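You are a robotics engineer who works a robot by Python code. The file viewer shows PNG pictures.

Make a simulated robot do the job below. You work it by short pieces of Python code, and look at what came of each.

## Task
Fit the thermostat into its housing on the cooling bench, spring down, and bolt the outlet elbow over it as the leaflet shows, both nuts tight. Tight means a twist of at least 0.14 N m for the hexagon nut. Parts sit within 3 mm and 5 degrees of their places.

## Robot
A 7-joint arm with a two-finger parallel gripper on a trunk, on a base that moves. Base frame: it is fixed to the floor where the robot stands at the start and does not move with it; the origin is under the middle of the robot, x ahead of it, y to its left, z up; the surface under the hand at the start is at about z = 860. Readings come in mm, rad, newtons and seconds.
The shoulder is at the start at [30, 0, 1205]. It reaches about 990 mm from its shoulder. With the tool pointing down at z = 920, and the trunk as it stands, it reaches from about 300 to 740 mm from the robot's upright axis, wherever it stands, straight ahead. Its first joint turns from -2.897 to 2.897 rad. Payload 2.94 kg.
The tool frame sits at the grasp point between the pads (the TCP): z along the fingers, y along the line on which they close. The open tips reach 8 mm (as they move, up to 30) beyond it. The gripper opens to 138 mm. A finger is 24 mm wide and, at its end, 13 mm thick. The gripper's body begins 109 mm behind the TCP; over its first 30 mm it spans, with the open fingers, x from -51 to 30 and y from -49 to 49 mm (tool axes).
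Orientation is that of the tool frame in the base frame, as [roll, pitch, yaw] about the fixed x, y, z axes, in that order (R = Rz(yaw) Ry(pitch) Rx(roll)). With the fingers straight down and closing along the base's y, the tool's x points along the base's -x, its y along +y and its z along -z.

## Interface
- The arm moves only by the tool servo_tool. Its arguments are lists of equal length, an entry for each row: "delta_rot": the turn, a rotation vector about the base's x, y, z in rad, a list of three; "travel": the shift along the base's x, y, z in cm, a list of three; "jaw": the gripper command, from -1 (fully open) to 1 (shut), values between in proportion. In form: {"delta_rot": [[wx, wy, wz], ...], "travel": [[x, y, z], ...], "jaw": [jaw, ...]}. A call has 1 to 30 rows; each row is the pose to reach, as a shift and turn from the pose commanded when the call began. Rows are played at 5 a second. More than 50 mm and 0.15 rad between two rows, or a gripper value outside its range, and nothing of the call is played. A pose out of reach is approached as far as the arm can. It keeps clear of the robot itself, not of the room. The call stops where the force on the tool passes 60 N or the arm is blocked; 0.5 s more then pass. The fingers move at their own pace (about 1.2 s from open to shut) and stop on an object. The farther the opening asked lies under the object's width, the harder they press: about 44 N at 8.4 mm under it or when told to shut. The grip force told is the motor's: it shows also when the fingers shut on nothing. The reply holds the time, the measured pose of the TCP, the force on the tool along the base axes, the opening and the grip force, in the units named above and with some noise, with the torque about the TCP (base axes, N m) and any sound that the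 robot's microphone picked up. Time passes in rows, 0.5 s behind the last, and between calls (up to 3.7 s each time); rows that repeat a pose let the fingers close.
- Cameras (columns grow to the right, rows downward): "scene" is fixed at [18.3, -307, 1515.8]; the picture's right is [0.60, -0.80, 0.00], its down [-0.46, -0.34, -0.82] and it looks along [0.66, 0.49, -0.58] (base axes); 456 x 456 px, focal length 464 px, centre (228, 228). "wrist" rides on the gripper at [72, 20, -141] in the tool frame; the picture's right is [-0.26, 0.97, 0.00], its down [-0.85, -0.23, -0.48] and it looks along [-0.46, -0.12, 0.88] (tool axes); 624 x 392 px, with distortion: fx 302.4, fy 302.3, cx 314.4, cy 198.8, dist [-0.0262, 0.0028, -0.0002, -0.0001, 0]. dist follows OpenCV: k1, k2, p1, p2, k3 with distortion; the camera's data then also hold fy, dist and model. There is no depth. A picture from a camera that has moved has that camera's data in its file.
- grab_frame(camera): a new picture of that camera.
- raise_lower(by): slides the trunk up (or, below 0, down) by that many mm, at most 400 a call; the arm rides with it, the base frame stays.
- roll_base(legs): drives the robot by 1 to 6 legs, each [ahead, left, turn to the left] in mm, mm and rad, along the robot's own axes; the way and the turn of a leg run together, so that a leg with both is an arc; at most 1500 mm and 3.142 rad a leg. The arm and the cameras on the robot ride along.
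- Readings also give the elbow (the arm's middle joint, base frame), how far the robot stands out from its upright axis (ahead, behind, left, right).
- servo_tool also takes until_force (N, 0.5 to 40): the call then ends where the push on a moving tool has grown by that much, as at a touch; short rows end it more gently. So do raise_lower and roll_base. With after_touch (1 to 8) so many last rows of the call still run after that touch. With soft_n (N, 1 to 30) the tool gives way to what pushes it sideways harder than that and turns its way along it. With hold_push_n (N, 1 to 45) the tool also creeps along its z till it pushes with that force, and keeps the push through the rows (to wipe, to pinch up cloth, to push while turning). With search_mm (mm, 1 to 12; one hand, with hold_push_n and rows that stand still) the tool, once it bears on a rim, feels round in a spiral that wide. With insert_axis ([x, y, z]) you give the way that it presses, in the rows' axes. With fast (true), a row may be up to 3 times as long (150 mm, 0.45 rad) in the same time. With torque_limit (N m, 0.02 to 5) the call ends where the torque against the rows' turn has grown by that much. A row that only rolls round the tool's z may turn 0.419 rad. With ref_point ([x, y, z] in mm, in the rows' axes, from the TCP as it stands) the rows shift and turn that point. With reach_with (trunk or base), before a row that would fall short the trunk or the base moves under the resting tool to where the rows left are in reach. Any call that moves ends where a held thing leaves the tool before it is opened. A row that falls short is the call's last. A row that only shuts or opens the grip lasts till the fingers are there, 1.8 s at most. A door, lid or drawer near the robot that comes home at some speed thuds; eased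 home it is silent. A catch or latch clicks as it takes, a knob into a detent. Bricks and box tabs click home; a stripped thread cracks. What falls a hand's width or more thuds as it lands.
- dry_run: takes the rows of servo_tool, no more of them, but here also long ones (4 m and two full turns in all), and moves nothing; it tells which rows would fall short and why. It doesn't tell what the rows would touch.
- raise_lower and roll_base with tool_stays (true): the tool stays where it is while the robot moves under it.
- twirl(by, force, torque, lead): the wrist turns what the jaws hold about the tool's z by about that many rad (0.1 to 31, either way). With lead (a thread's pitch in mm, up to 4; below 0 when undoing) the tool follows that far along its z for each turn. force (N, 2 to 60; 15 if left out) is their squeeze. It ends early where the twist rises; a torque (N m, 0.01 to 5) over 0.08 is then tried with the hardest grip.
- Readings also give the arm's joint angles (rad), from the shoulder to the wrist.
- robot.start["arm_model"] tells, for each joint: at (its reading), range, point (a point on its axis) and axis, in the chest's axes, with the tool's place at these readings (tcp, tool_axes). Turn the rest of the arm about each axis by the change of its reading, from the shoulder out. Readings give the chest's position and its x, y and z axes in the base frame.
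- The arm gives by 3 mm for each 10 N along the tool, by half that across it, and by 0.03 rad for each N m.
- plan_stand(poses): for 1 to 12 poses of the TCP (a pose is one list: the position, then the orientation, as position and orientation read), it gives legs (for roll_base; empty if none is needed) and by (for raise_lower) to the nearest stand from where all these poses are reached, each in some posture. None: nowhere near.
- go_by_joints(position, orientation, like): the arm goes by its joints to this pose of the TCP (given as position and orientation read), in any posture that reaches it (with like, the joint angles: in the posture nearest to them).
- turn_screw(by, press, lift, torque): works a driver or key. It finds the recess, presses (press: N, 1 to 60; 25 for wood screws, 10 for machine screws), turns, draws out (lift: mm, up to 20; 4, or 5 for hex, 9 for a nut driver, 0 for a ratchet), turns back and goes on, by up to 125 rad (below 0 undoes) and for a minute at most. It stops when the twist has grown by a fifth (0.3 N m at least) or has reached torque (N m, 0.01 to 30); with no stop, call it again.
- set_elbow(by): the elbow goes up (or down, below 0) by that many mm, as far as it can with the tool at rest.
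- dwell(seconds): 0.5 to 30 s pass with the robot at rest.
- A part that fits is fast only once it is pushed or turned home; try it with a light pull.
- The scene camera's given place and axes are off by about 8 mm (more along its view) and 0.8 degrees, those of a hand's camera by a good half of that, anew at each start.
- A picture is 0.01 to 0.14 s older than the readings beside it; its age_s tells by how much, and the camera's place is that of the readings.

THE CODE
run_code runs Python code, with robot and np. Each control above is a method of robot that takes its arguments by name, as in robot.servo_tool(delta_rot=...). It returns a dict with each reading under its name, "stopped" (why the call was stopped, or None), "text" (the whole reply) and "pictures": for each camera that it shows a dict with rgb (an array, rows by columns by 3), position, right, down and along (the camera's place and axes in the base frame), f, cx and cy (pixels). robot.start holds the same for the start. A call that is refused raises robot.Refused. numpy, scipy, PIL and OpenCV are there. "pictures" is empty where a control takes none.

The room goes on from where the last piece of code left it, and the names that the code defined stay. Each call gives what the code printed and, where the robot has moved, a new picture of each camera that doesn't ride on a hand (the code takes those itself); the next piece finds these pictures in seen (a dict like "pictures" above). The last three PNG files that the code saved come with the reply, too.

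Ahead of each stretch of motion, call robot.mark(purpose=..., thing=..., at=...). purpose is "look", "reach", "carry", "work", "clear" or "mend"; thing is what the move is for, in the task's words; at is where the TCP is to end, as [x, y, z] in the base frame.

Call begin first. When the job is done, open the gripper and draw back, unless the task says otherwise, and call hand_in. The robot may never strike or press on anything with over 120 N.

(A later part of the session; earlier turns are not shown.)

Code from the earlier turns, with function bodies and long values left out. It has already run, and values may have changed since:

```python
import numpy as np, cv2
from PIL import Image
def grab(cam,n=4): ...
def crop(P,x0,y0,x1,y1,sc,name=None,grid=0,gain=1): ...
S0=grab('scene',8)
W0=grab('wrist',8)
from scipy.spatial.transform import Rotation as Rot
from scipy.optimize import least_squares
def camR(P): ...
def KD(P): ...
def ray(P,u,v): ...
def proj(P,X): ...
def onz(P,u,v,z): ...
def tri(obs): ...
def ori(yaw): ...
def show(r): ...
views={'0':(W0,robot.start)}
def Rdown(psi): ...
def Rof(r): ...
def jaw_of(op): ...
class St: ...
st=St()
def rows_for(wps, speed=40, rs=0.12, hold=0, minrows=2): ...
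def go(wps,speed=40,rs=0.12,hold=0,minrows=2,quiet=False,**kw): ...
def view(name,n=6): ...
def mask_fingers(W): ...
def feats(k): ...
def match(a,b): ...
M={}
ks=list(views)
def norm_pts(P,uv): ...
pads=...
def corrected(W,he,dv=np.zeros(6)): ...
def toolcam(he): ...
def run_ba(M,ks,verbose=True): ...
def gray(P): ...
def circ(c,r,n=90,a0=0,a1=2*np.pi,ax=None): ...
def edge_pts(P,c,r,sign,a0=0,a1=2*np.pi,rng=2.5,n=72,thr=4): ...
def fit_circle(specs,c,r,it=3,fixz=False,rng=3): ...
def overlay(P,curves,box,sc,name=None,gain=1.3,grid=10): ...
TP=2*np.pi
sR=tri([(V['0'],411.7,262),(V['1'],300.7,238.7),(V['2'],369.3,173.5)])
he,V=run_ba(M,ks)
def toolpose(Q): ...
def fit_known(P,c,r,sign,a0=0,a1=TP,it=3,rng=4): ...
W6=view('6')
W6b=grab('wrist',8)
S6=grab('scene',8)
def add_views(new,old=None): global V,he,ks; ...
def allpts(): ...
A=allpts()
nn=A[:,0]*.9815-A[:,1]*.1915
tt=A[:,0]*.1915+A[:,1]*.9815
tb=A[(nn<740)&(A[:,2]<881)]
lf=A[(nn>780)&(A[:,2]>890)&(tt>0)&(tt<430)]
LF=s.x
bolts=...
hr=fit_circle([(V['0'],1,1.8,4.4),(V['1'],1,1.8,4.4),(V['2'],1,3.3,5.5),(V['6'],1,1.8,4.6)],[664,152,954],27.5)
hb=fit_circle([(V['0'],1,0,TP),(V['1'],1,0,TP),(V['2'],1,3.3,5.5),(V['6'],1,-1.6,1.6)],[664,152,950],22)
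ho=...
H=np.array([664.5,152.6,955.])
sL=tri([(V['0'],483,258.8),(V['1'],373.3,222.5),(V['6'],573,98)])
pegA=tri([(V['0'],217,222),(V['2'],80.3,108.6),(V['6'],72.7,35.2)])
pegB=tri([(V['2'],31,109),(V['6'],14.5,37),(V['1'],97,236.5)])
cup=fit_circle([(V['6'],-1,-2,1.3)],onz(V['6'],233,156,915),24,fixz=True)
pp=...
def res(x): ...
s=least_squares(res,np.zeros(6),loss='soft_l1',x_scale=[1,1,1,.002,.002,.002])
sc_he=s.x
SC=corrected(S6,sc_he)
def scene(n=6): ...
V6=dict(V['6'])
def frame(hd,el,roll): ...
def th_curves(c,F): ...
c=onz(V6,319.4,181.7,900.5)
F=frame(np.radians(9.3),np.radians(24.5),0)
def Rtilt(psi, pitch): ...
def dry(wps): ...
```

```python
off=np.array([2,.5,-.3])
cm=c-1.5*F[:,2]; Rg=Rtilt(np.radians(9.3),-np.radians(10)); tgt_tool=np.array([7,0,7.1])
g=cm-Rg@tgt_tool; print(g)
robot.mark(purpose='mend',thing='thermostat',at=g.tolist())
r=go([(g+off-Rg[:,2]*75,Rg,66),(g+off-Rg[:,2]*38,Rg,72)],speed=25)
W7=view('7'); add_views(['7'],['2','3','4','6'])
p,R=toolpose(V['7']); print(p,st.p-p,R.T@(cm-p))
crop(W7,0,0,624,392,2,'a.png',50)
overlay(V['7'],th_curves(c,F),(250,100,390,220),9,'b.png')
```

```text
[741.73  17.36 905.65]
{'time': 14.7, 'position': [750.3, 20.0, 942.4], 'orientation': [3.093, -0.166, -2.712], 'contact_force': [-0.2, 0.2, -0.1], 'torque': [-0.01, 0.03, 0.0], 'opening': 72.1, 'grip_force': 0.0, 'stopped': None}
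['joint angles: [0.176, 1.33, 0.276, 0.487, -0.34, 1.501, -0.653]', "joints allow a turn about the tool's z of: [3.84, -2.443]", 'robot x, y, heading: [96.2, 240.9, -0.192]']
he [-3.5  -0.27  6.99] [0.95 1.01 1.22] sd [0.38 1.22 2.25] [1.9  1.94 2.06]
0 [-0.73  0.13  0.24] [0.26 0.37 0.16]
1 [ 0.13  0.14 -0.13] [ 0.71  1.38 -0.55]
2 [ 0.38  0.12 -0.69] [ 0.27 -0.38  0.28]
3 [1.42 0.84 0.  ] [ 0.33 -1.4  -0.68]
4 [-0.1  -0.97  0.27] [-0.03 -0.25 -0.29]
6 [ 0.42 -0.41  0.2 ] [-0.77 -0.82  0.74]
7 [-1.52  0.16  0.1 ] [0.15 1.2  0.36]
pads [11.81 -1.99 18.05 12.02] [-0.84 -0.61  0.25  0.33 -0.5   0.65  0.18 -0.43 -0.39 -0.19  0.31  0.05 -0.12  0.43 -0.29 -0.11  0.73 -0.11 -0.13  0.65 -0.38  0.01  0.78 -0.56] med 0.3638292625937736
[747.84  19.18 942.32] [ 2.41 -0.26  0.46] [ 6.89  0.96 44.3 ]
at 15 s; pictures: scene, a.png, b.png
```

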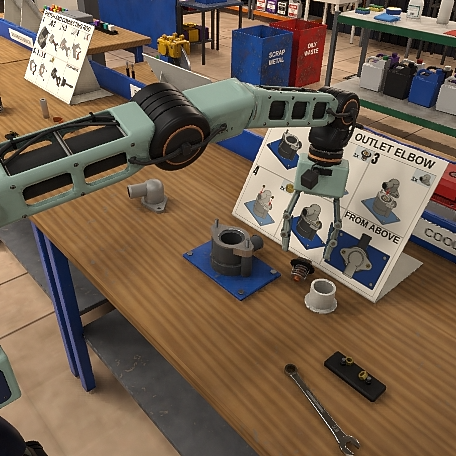

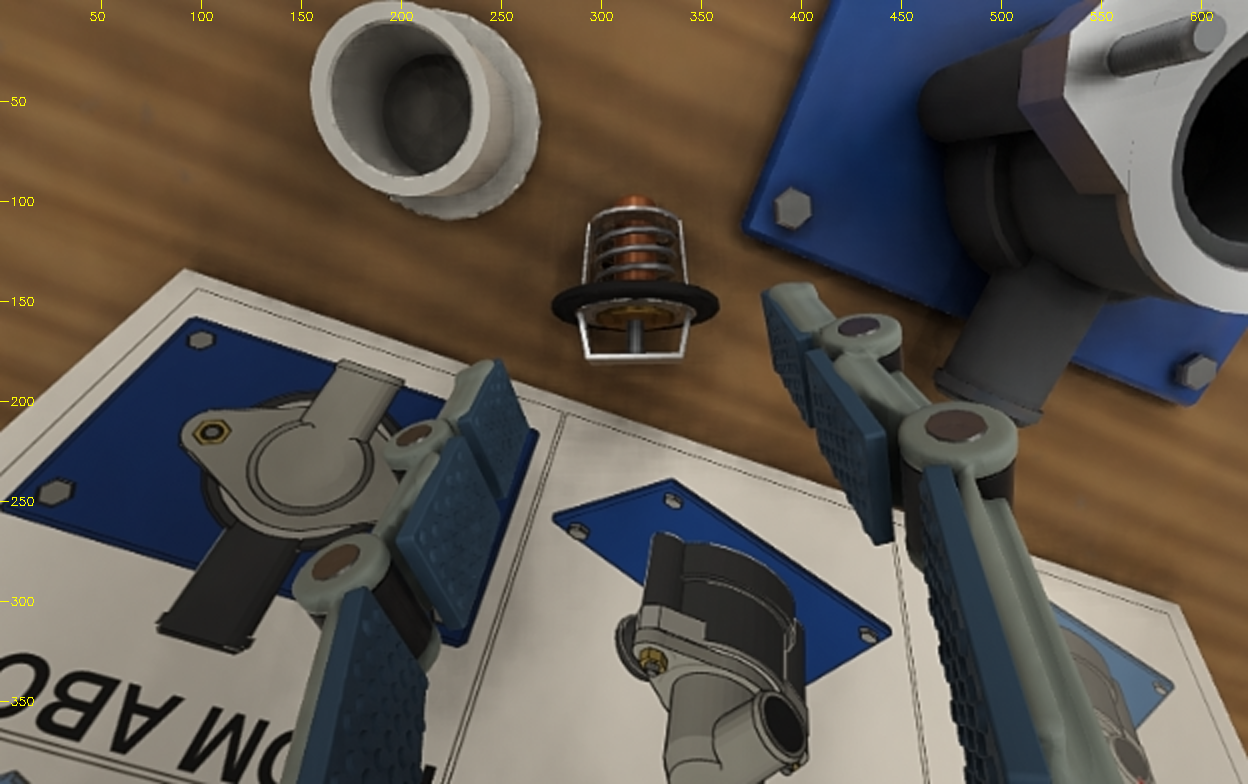

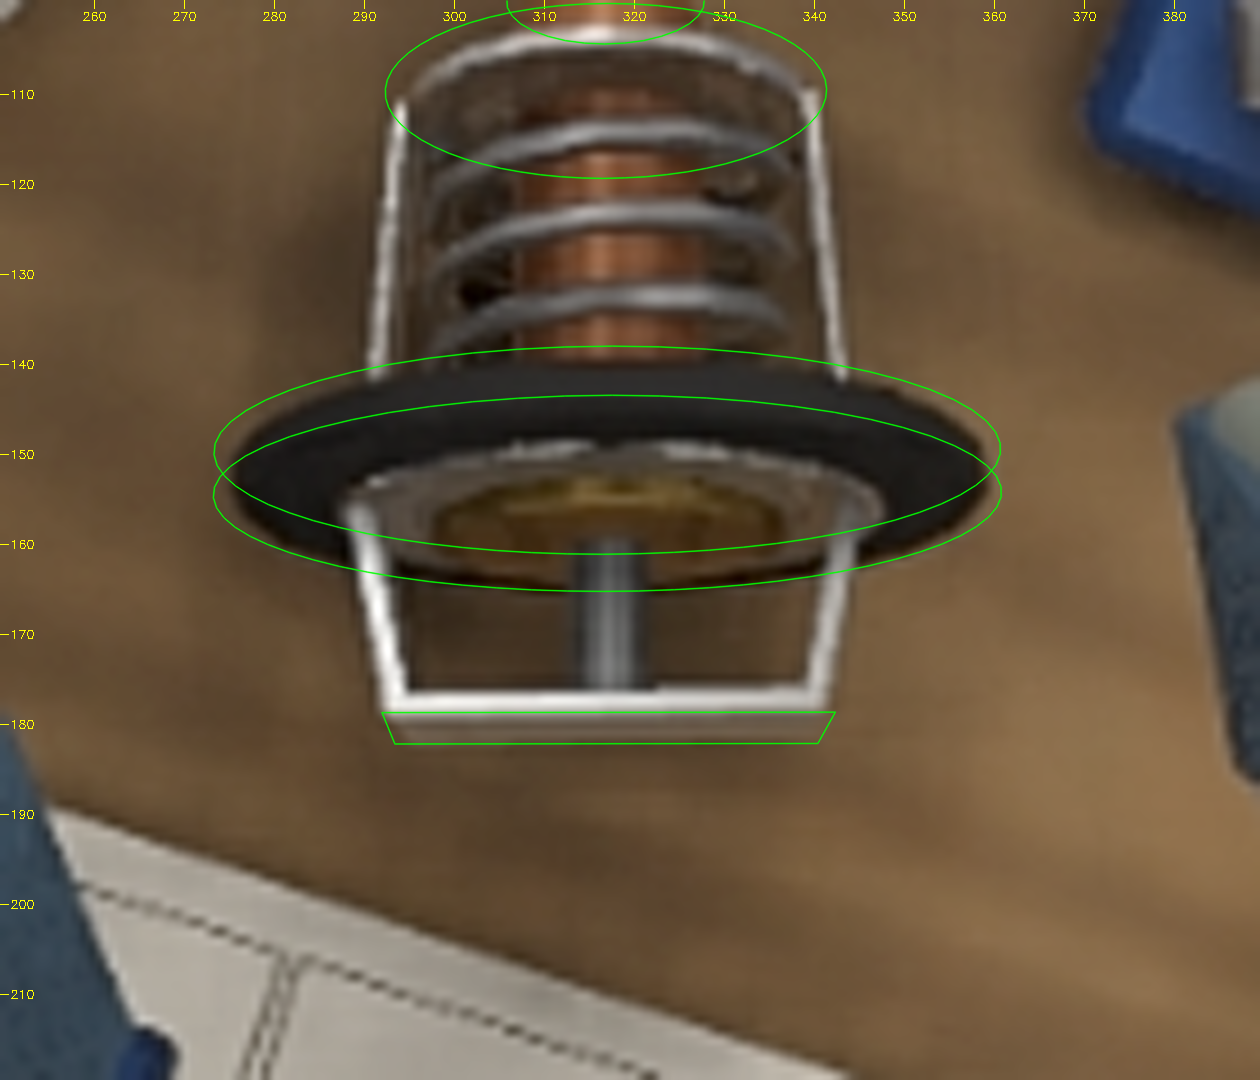

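```python
st.R=Rg@Rdown(-0.194).T@Rof(views['6'][1]); print(Rot.from_matrix(st.R).as_euler('xyz'))
def go(wps,speed=40,rs=0.12,hold=0,minrows=2,quiet=False,**kw):
    rows=rows_for(wps,speed,rs,hold,minrows)
    r=robot.servo_tool(**rows,**kw); st.r=r; st.op=wps[-1][2]
    if r['stopped'] or 'hold_push_n' in kw or 'soft_n' in kw or 'measured one' in r['text']: st.p=np.array(r['position']); st.R=Rof(r)
    else: st.p=np.array(wps[-1][0],float); st.R=wps[-1][1]
    if not quiet: show(r)
    return r
def run_ba(M,ks,verbose=True,tip8=True):
    D={k:(norm_pts(W0,[m[0] for m in v]),norm_pts(W0,[m[1] for m in v])) for k,v in M.items() if len(v)>5}
    def res(x):
        he=x[:6]; out=[he[:3]/15,he[3:]/0.008]
        C={}
        for i,k in enumerate(ks):
            dv=x[6+6*i:12+6*i]; Q=corrected(views[k][0],he,dv); C[k]=(Q['position'],camR(Q)); out+= [dv[:3]/.6,dv[3:]/.0015]
        for (a,b),(da,db) in D.items():
            A=da@C[a][1].T;B=db@C[b][1].T;t=C[b][0]-C[a][0];t=t/np.linalg.norm(t)
            na=np.cross(t,A);nb=np.cross(t,B)
            e=np.sum(na*B,1)/np.sqrt((na**2).sum(1)+(nb**2).sum(1))*302/.4
            out.append(np.sign(e)*np.sqrt(np.log1p(e**2)))
        T=toolcam(he); ex=x[6+6*len(ks):]
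        out.append([(ex[1]-8)/1.5*tip8])
        for j,(op,pts) in enumerate(pads):
            X=[[ex[0],-op/2,ex[1+j]],[-ex[0],-op/2,ex[1+j]],[ex[0],op/2,ex[1+j]],[-ex[0],op/2,ex[1+j]]]
            out.append((proj(T,X)-np.array(pts)).ravel()/1.0)
        return np.concatenate(out)
    x0=np.r_[np.zeros(6+6*len(ks)),11,[8,25,28,28,28][:len(pads)]]; x0[:3]=[-3.5,-4,15]
    s=least_squares(res,x0,x_scale=np.r_[np.tile([1,1,1,.003,.003,.003],1+len(ks)),np.ones(1+len(pads))],max_nfev=40)
    if verbose:
        cov=np.linalg.inv(s.jac.T@s.jac); print('he',s.x[:3],s.x[3:6]*1000,'sd',np.sqrt(np.diag(cov))[:3],np.sqrt(np.diag(cov))[3:6]*1000)
        for i,k in enumerate(ks): print(k,s.x[6+6*i:9+6*i],s.x[9+6*i:12+6*i]*1000)
        print('pads',s.x[6+6*len(ks):], 'med',np.median(abs(s.fun)))
    return s.x[:6],{k:corrected(views[k][0],s.x[:6],s.x[6+6*i:12+6*i]) for i,k in enumerate(ks)}
_=run_ba(M,ks,tip8=False)
he,V=run_ba(M,ks); print(toolcam(he)['position'])
```

```text
[ 3.1  -0.17 -2.71]
he [-3.45 -6.79 19.52] [2.17 0.6  0.9 ] sd [0.39 2.12 3.99] [1.97 2.01 2.13]
0 [-0.61  0.1   0.23] [0.03 0.27 0.11]
1 [ 0.16 -0.06 -0.23] [ 0.18  1.52 -0.69]
2 [ 0.22 -0.03 -0.67] [0.19 0.01 0.22]
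3 [0.96 0.95 0.09] [ 0.63 -1.25 -0.52]
4 [-0.53 -0.91  0.48] [ 0.19  0.09 -0.05]
6 [ 0.07 -0.47  0.19] [-0.84 -0.4   0.71]
7 [-0.28  0.42 -0.09] [ 0.4  -0.01  0.08]
pads [11.8  12.19 32.22 26.19] med 0.361529734931706
he [-3.48 -5.05 16.22] [1.86 0.81 1.03] sd [0.39 0.76 1.33] [1.94 2.   2.13]
0 [-0.64  0.1   0.23] [0.08 0.3  0.11]
1 [ 0.15 -0.01 -0.2 ] [ 0.31  1.49 -0.66]
2 [ 0.27  0.   -0.67] [ 0.21 -0.1   0.23]
3 [1.08 0.93 0.06] [ 0.55 -1.3  -0.57]
4 [-0.42 -0.92  0.42] [ 0.13  0.   -0.11]
6 [ 0.16 -0.45  0.19] [-0.83 -0.51  0.72]
7 [-0.61  0.35 -0.04] [0.34 0.3  0.17]
pads [11.8   8.4  28.45 22.42] med 0.3613990215950537
[  69.76   15.79 -124.33]
at 15 s; pictures: none, as the robot has not moved
```

```python
def tipz(op): return float(np.interp(op,[0,15,30,45,60,100,138],[29.6,30,30,29.5,28.45,22.4,8.4]))
def recompute():
    global H,sL,sR,pegA,pegB,bolts,sc_he,ztab
    A=allpts(); nn=A[:,0]*.9815-A[:,1]*.1915; ztab=np.median(A[(nn<740)&(A[:,2]<866)][:,2])
    ho=fit_circle([(V['6'],-1,-.7,.3),(V['6'],-1,2.5,3.4),(V['1'],-1,2.5,3.4),(V['1'],-1,-.8,-.2),(V['2'],-1,-.8,-.2),(V['0'],-1,2.5,3.4)],[664.4,152.6,938.5],38)
    hb=fit_circle([(V['0'],1,0,TP),(V['1'],1,0,TP),(V['2'],1,3.3,5.5),(V['6'],1,-1.6,1.6)],[664.4,152.6,933],22)
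    H=np.r_[(ho[0][:2]+hb[0][:2])/2,ho[0][2]]
    sL=tri([(V['0'],483,258.8),(V['1'],373.3,222.5),(V['6'],573,98)])[0]
    sR=tri([(V['0'],411.9,262.5),(V['1'],300.7,239.3),(V['2'],368.5,177),(V['7'],602,17)])
    print('tab',ztab,'H',H,ho[1],hb,'sL',sL,'sR',sR); sR=sR[0]
    pegA=tri([(V['0'],217,222),(V['2'],80.3,108.6),(V['6'],72.7,35.2)])[0]; pegB=tri([(V['2'],31,109),(V['6'],14.5,37),(V['1'],97,236.5)])[0]
    bolts={'nr':tri([(V['0'],375.3,203.6),(V['1'],271,185),(V['2'],324,99),(V['3'],515.5,29),(V['6'],365.3,22)])[0],
    'fr':tri([(V['0'],374.3,252.6),(V['1'],290,235.5),(V['2'],322.6,182.5),(V['3'],458,156.3),(V['6'],358.8,131.6)])[0],
    'nl':tri([(V['1'],381.5,156.8),(V['2'],486,100),(V['6'],558,22.7)])[0]}
    pp=[(bolts['nr'],(240.3,291)),(bolts['fr'],(272.8,270.7)),(bolts['nl'],(189.2,252.6)),(sL,(216.3,218.8)),(sR,(247.2,239.5)),
    (pegA,(343.3,358.7)),(pegB,(368.9,377.8)),(H,(231.3,236.6)),
    (tri([(V['0'],245.8,172),(V['1'],136,176.5),(V['2'],120.3,26.5)])[0],(290.3,368.5)),
    (tri([(V['0'],269.7,294.7),(V['1'],207,294),(V['6'],186.5,208.5)])[0],(375,301.5)),(tri([(V['0'],499,281),(V['1'],437,245.5),(V['6'],550.5,206)])[0],(231.5,213))]
    def res(x):
        Q=corrected(S0,x); return np.r_[(proj(Q,[p[0] for p in pp])-np.array([p[1] for p in pp])).ravel()/.4,x[:3]/12,x[3:]/.02]
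    s=least_squares(res,np.zeros(6),loss='soft_l1',x_scale=[1,1,1,.002,.002,.002]); sc_he=s.x; print(corrected(S0,sc_he)['position'],np.abs(s.fun[:-6]*.4).max())
recompute()
V6=dict(V['6']); V6['rgb']=W6b['rgb']
cmid=tri([(V6,319,180.3),(V['7'],317.2,152.3)]); print(cmid)
bt=tri([(V6,324.5,196.3),(V['7'],317,180)]); tipc=tri([(V6,310.3,154),(V['7'],316.8,110)]); print(bt,tipc)
a=bt[0]-tipc[0]; print(np.degrees(np.arctan2(a[1],a[0])),np.degrees(np.arcsin(a[2]/np.linalg.norm(a))))
crop(W7,530,0,624,60,10,'a.png',5)
```

```text
tab 858.3321823061048 H [664.9  152.63 938.16] 37.96926636466375 (array([665.07, 152.68, 932.59]), np.float64(21.864379875613523), np.float64(0.1444875331883111), [72, 72, 68, 71]) sL [673.15 199.12 955.42] sR (array([655.74, 106.37, 955.09]), array([1.39, 0.5 , 0.78, 0.92]))
[  36.54 -306.44 1509.21] 0.8297793078288862
(array([732.93,  16.17, 885.66]), array([0.02, 0.02]))
(array([749.73,  18.73, 889.92]), array([0.09, 0.09])) (array([707.86,  12.02, 874.35]), array([0.12, 0.12]))
9.114349163554378 20.164144777009437
at 15 s; pictures: a.png
```

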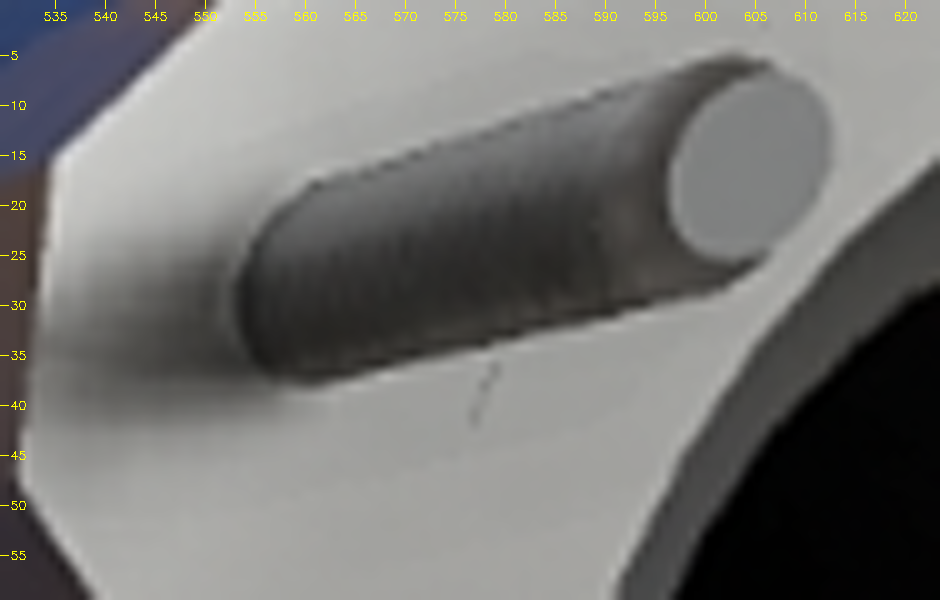

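```python
cm=onz(V['7'],317.2,152.3,884.); print(cm)
Rg=Rtilt(np.radians(9.2),-np.radians(10)); tgt_tool=np.array([6.5,0,23.0])
g=cm-Rg@tgt_tool; off=st.p-toolpose(V['7'])[0]; print(g,off)
robot.mark(purpose='mend',thing='thermostat',at=g.tolist())
r=go([(g+off-Rg[:,2]*25,Rg,70),(g+off,Rg,64)],speed=12,until_force=5)
W8=view('8'); add_views(['8'],['3','4','6','7'])
p,R=toolpose(V['8']); print(p,st.p-p,R.T@(cm-p))
F=frame(np.radians(9.2),np.radians(23),0)
overlay(V['8'],th_curves(cm+1.5*F[:,2],F),(230,80,410,240),7,'b.png')
S=scene(); crop(S,260,210,350,310,10,'a.png',10,gain=1.4)
```

```text
[733.21  16.26 884.  ]
[743.47  17.92 905.52] [ 1.36 -0.47  0.56]
{'time': 17.1, 'position': [745.9, 16.9, 904.1], 'orientation': [-3.139, -0.177, -2.975], 'contact_force': [0.5, -0.3, 0.4], 'torque': [0.01, 0.01, -0.04], 'opening': 63.7, 'grip_force': 0.5, 'stopped': None}
['joint angles: [0.175, 1.358, 0.234, 0.536, -0.314, 1.424, -0.391]', "joints allow a turn about the tool's z of: [3.491, -2.618]", 'robot x, y, heading: [96.2, 240.9, -0.192]']
he [-3.42 -4.82 15.82] [2.06 0.45 1.28] sd [0.36 0.72 1.3 ] [1.82 1.82 2.07]
0 [-0.63  0.12  0.24] [0.2  0.21 0.01]
1 [ 0.21 -0.05 -0.21] [ 0.37  1.37 -0.75]
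2 [ 0.24 -0.07 -0.7 ] [ 0.32 -0.24  0.1 ]
3 [0.99 0.93 0.1 ] [ 0.58 -1.18 -0.9 ]
4 [-0.62 -0.92  0.52] [ 0.41 -0.06 -0.63]
6 [ 0.06 -0.58  0.13] [-0.71 -0.85  0.72]
7 [-0.65  0.32  0.1 ] [ 0.44  1.32 -0.91]
8 [ 0.39  0.25 -0.17] [-0.89 -0.3   2.32]
pads [11.8   7.99 28.02 21.99] med 0.38705662806570285
[744.11  17.51 905.1 ] [ 0.72 -0.06  0.98] [ 7.1   0.65 22.69]
at 17 s; pictures: scene, b.png, a.png
```

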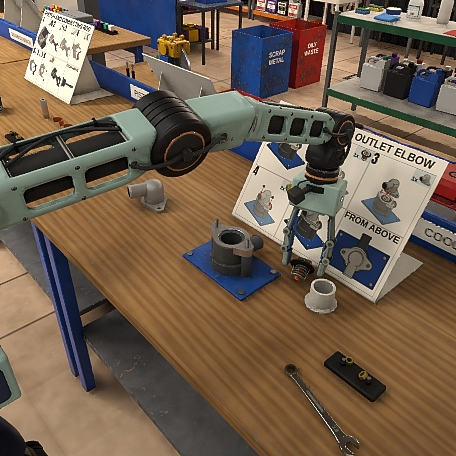

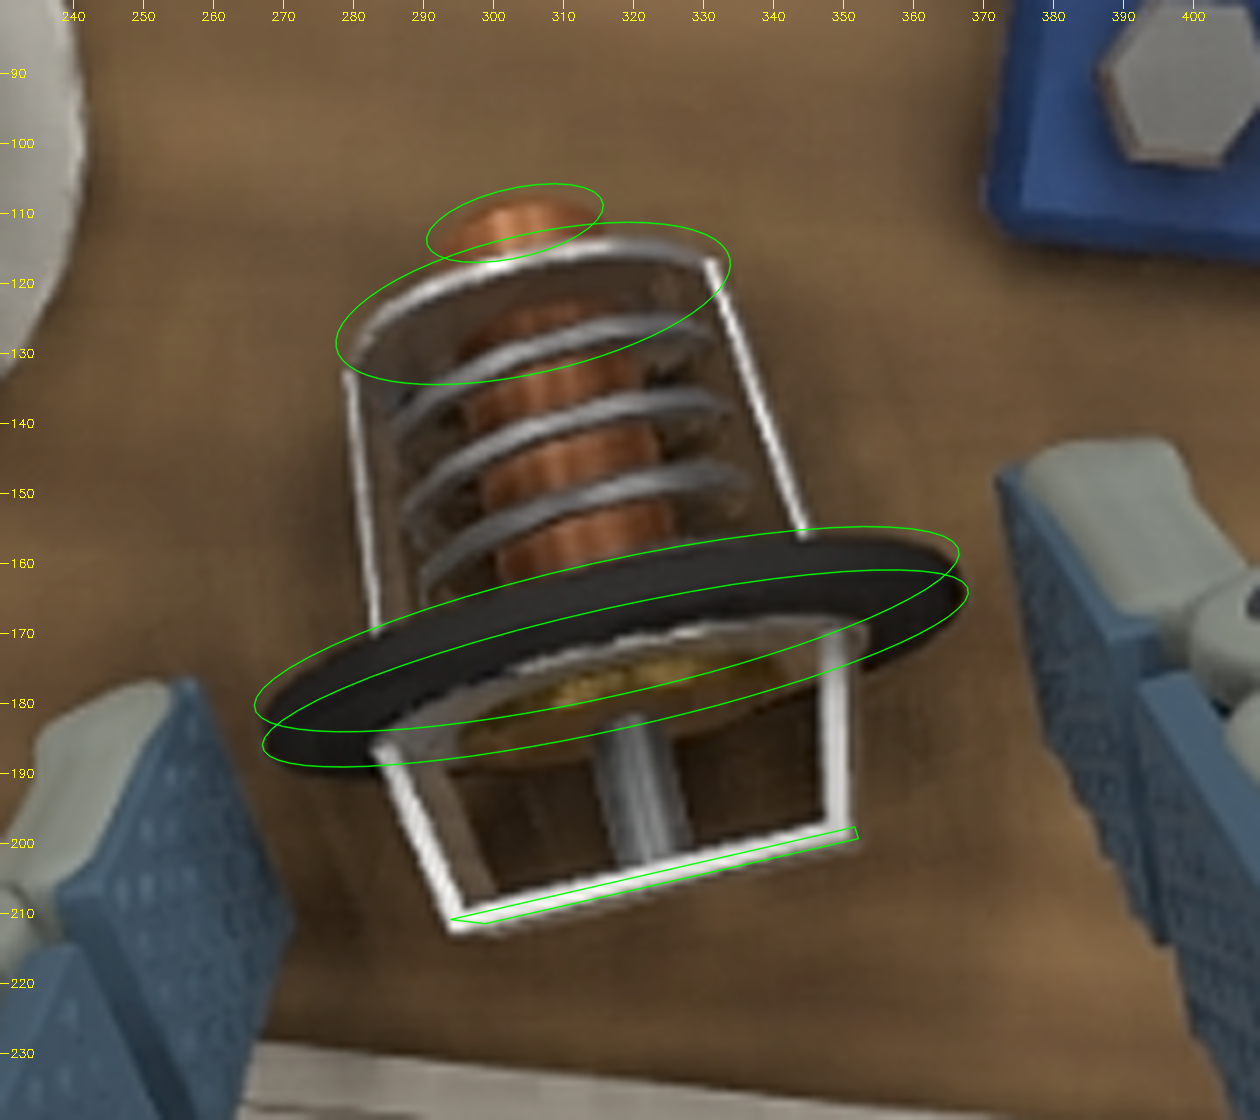

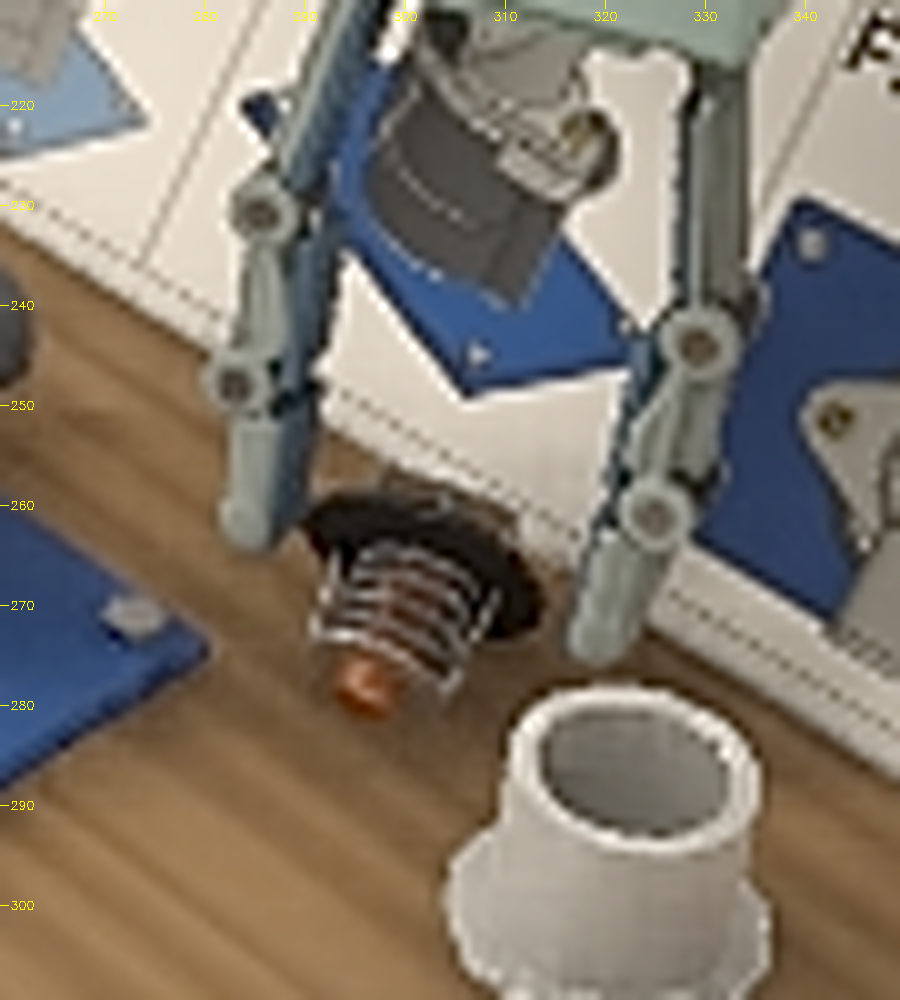

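```python
r=go([(st.p+Rg@[0.3,0.5,1.5],Rg,58)],minrows=1,quiet=True)
r=go([(st.p,Rg,47)],minrows=1,hold=1)
W9=view('9',3)
if 49<r['opening']<56:
    r=go([(st.p+[-3,0,20],Rg,47)],speed=10)
    W10=view('10')
    Image.fromarray(np.hstack([crop(W9,240,90,400,240,5,None,10,1.3),crop(W10,240,90,400,240,5,None,10,1.3)])).save('a.png')
else: crop(W9,240,90,400,240,6,'a.png',10,1.3)
```

```text
{'time': 18.9, 'position': [744.1, 18.2, 902.7], 'orientation': [-3.139, -0.179, -2.975], 'contact_force': [0.0, -0.7, 0.4], 'torque': [-0.03, 0.01, 0.0], 'opening': 53.2, 'grip_force': 24.3, 'stopped': None}
['mean force: [0.01, 0.16, 0.17]', 'joint angles: [0.176, 1.351, 0.234, 0.557, -0.314, 1.412, -0.387]', "joints allow a turn about the tool's z of: [3.491, -2.618]", 'robot x, y, heading: [96.2, 240.9, -0.192]']
{'time': 20.2, 'position': [741.3, 16.7, 923.9], 'orientation': [-3.139, -0.177, -2.975], 'contact_force': [-0.3, -0.3, 0.3], 'torque': [0.02, 0.0, 0.03], 'opening': 53.2, 'grip_force': 24.5, 'stopped': None}
['joint angles: [0.183, 1.297, 0.234, 0.606, -0.311, 1.415, -0.384]', "joints allow a turn about the tool's z of: [3.491, -2.793]", 'robot x, y, heading: [96.2, 240.9, -0.192]']
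at 20 s; pictures: scene, a.png
```

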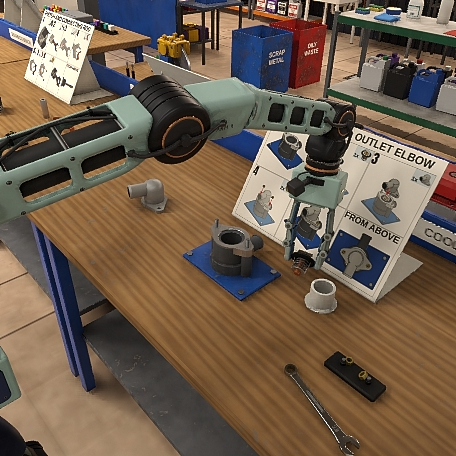

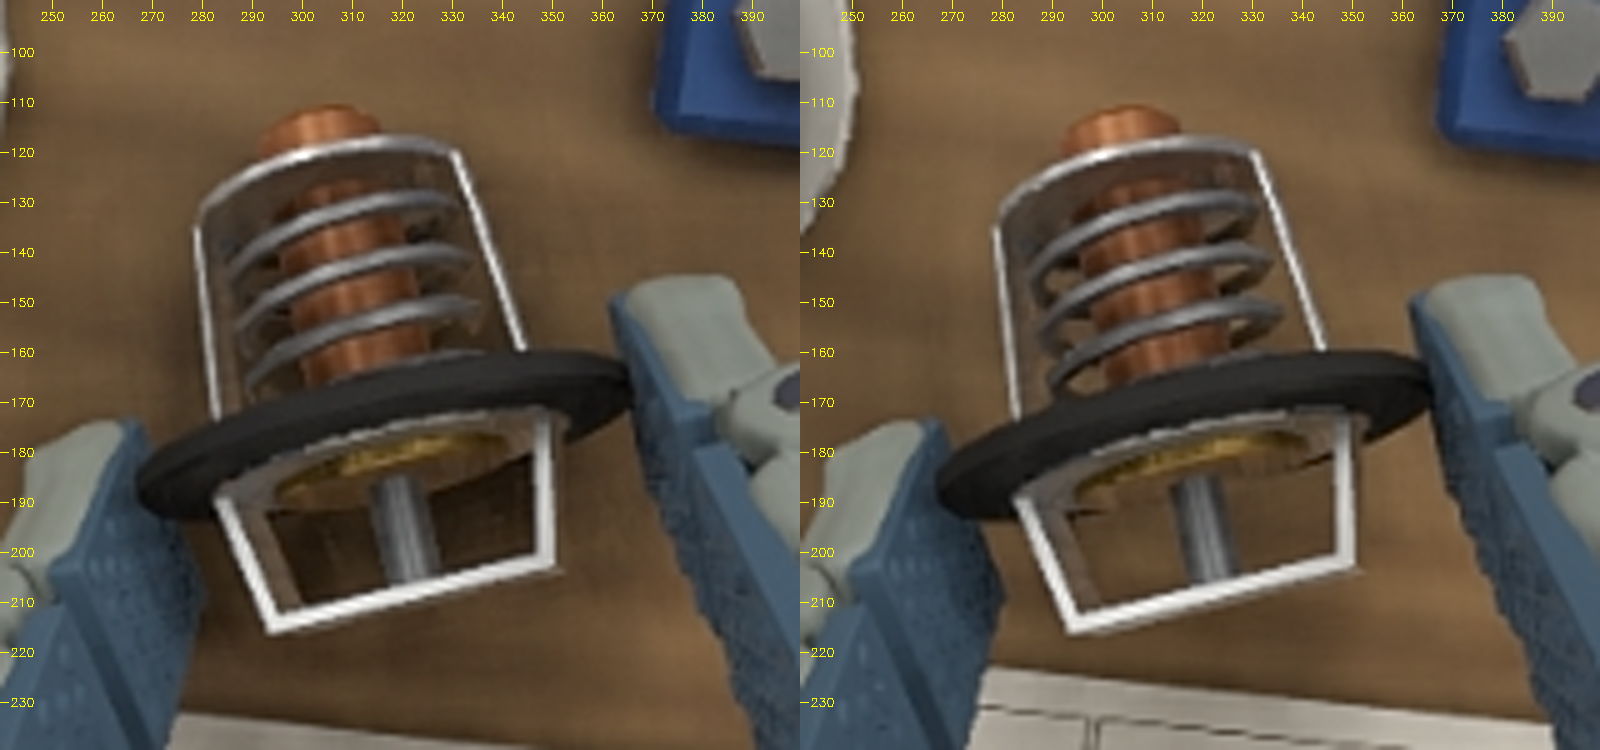

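```python
al=np.radians(58); psiH=np.arctan2(*(sL-sR)[1::-1])-np.pi/2; print(psiH)
psiH=-0.187
ct=np.array([5.3,0.4,23.3])
def tcp_for(c,R): return np.array(c)-R@ct
R1=Rtilt(0.1,np.radians(5)); R2=Rtilt(-0.05,np.radians(35)); Rf=Rtilt(psiH,al)
robot.mark(purpose='carry',thing='thermostat',at=tcp_for(H+[0,0,8],Rf).tolist())
off=np.array([1.2,0,.5])
wps=[(tcp_for([715,25,965],R1)+off,R1,47),(tcp_for([685,75,1005],R2)+off,R2,47),(tcp_for(H+[0,-8,66],Rf)+off,Rf,47),(tcp_for(H+[0,0,46],Rf)+off,Rf,47)]
dry(wps)
r=go(wps,speed=22,rs=0.09)
W11=view('11'); crop(W11,0,0,624,392,2,'a.png',50)
S11=scene(); crop(S11,170,170,290,290,9,'b.png',10,gain=1.4)
```

```text
-0.18556046803162363
every row is in reach
{'time': 24.1, 'position': [650.1, 155.9, 998.9], 'orientation': [-3.133, 1.009, 2.962], 'contact_force': [0.6, -0.7, -0.7], 'torque': [0.04, 0.02, -0.02], 'opening': 53.2, 'grip_force': 23.9, 'stopped': None}
['joint angles: [0.213, 0.597, 0.293, 2.438, 0.145, -0.895, -0.218]', "joints allow a turn about the tool's z of: [5.061, -5.061]", 'robot x, y, heading: [96.2, 240.9, -0.192]']
at 24 s; pictures: scene, a.png, b.png
```

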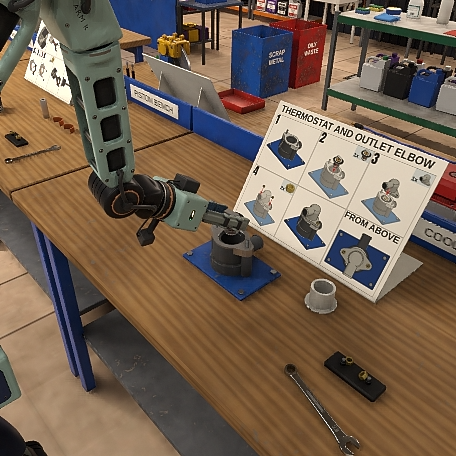

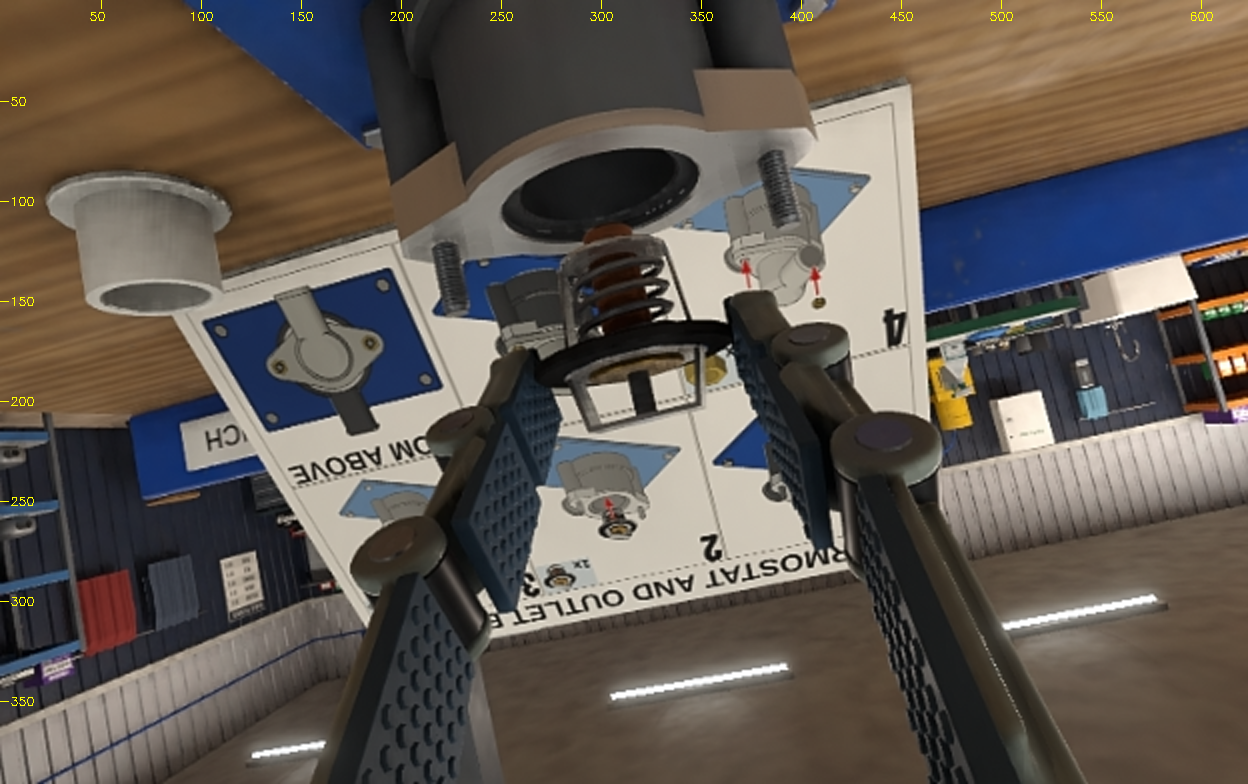

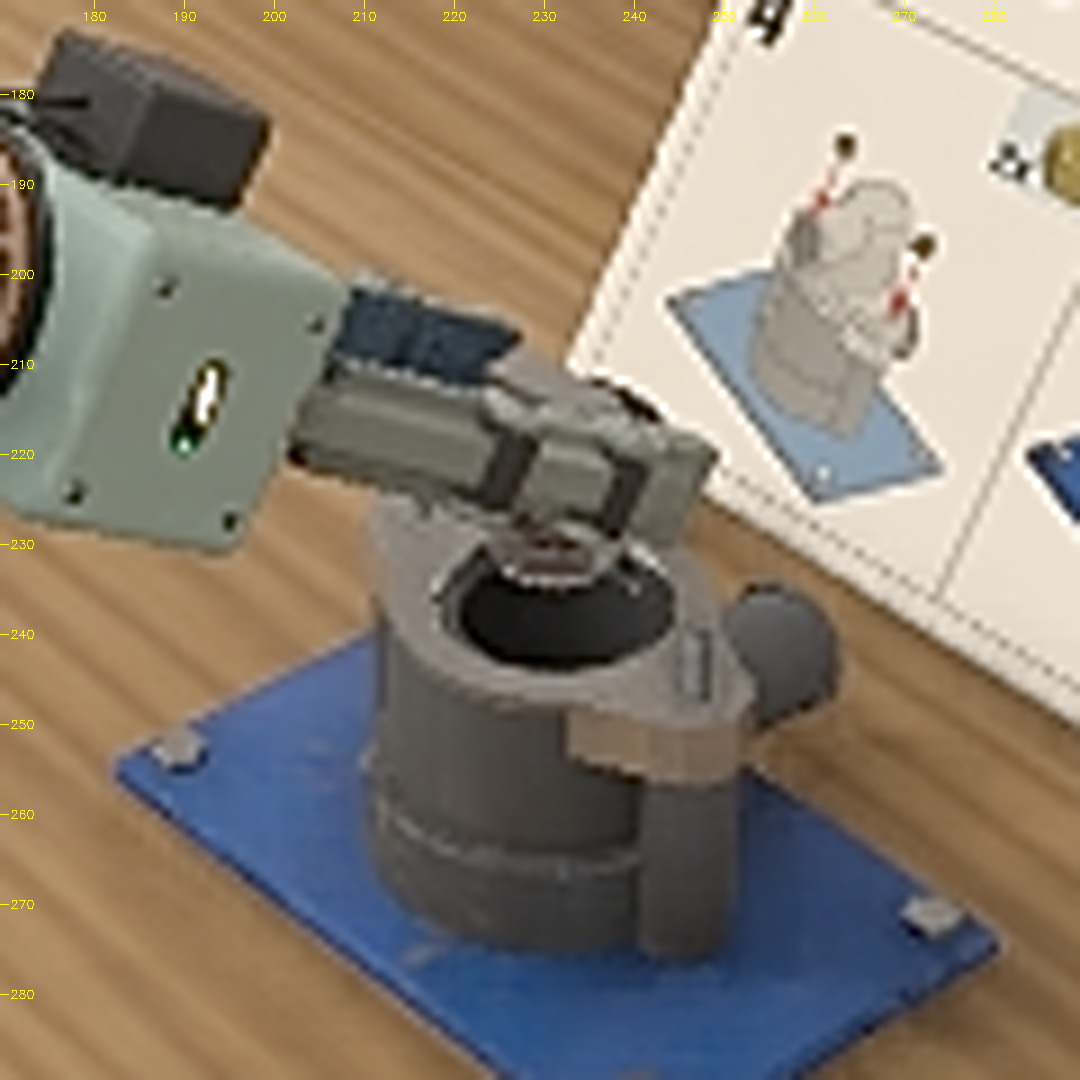

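```python
add_views(['11'],['0','1','2','6','7'])
Q=V['11']; p,R=toolpose(Q); cw=p+R@ct; print('seal',cw,'H',H,st.p-p)
Fw=R@np.c_[[np.cos(al),0,-np.sin(al)],[0,1,0],[-np.sin(al),0,-np.cos(al)]]; print(Fw)
def stud(s): return [circ([s[0],s[1],H[2]],4,24),circ([s[0],s[1],955.6],4,24)]
tH=np.array([-np.sin(psiH),np.cos(psiH),0]); nH=np.array([np.cos(psiH),np.sin(psiH),0])
def hcurves(): return [circ(H,28),circ(H,38),circ(H-[0,0,5.5],22)]+stud(H+47.1*tH)+stud(H-47.1*tH)
overlay(Q,hcurves()+th_curves(cw+1.5*Fw[:,2],Fw),(195,45,415,225),6,'a.png')
crop(Q,195,45,415,225,6,'b.png',10,1.3)
overlay(S11,hcurves()+th_curves(cw+1.5*Fw[:,2],Fw),(200,195,265,260),16,'c.png')
```

```text
he [-3.6  -4.39 14.84] [2.09 1.35 2.16] sd [0.32 0.52 0.77] [1.8  1.58 1.82]
0 [-0.59  0.08  0.22] [ 0.18  0.14 -0.13]
1 [ 0.22 -0.29 -0.16] [ 0.35  1.18 -0.94]
2 [ 0.25 -0.12 -0.58] [ 0.29 -0.35  0.01]
3 [1.   0.98 0.11] [ 0.47 -1.31 -1.05]
4 [-0.6  -0.86  0.51] [ 0.43 -0.13 -0.7 ]
6 [ 0.09 -0.62  0.22] [-0.75 -0.87  0.56]
7 [-0.76  0.33  0.19] [ 0.49  1.23 -0.81]
8 [ 0.32  0.28 -0.09] [-0.88 -0.13  2.39]
11 [ 0.06  0.22 -0.43] [-0.    0.74  0.51]
pads [11.82  7.07 27.12 21.04] med 0.38736388745204064
seal [664.28 152.62 982.24] H [664.9  152.63 938.16] [ 1.73 -0.06  2.34]
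[[-0.98  0.19  0.  ]
 [ 0.19  0.98  0.  ]
 [ 0.   -0.    1.  ]]
at 24 s; pictures: a.png, b.png, c.png
```

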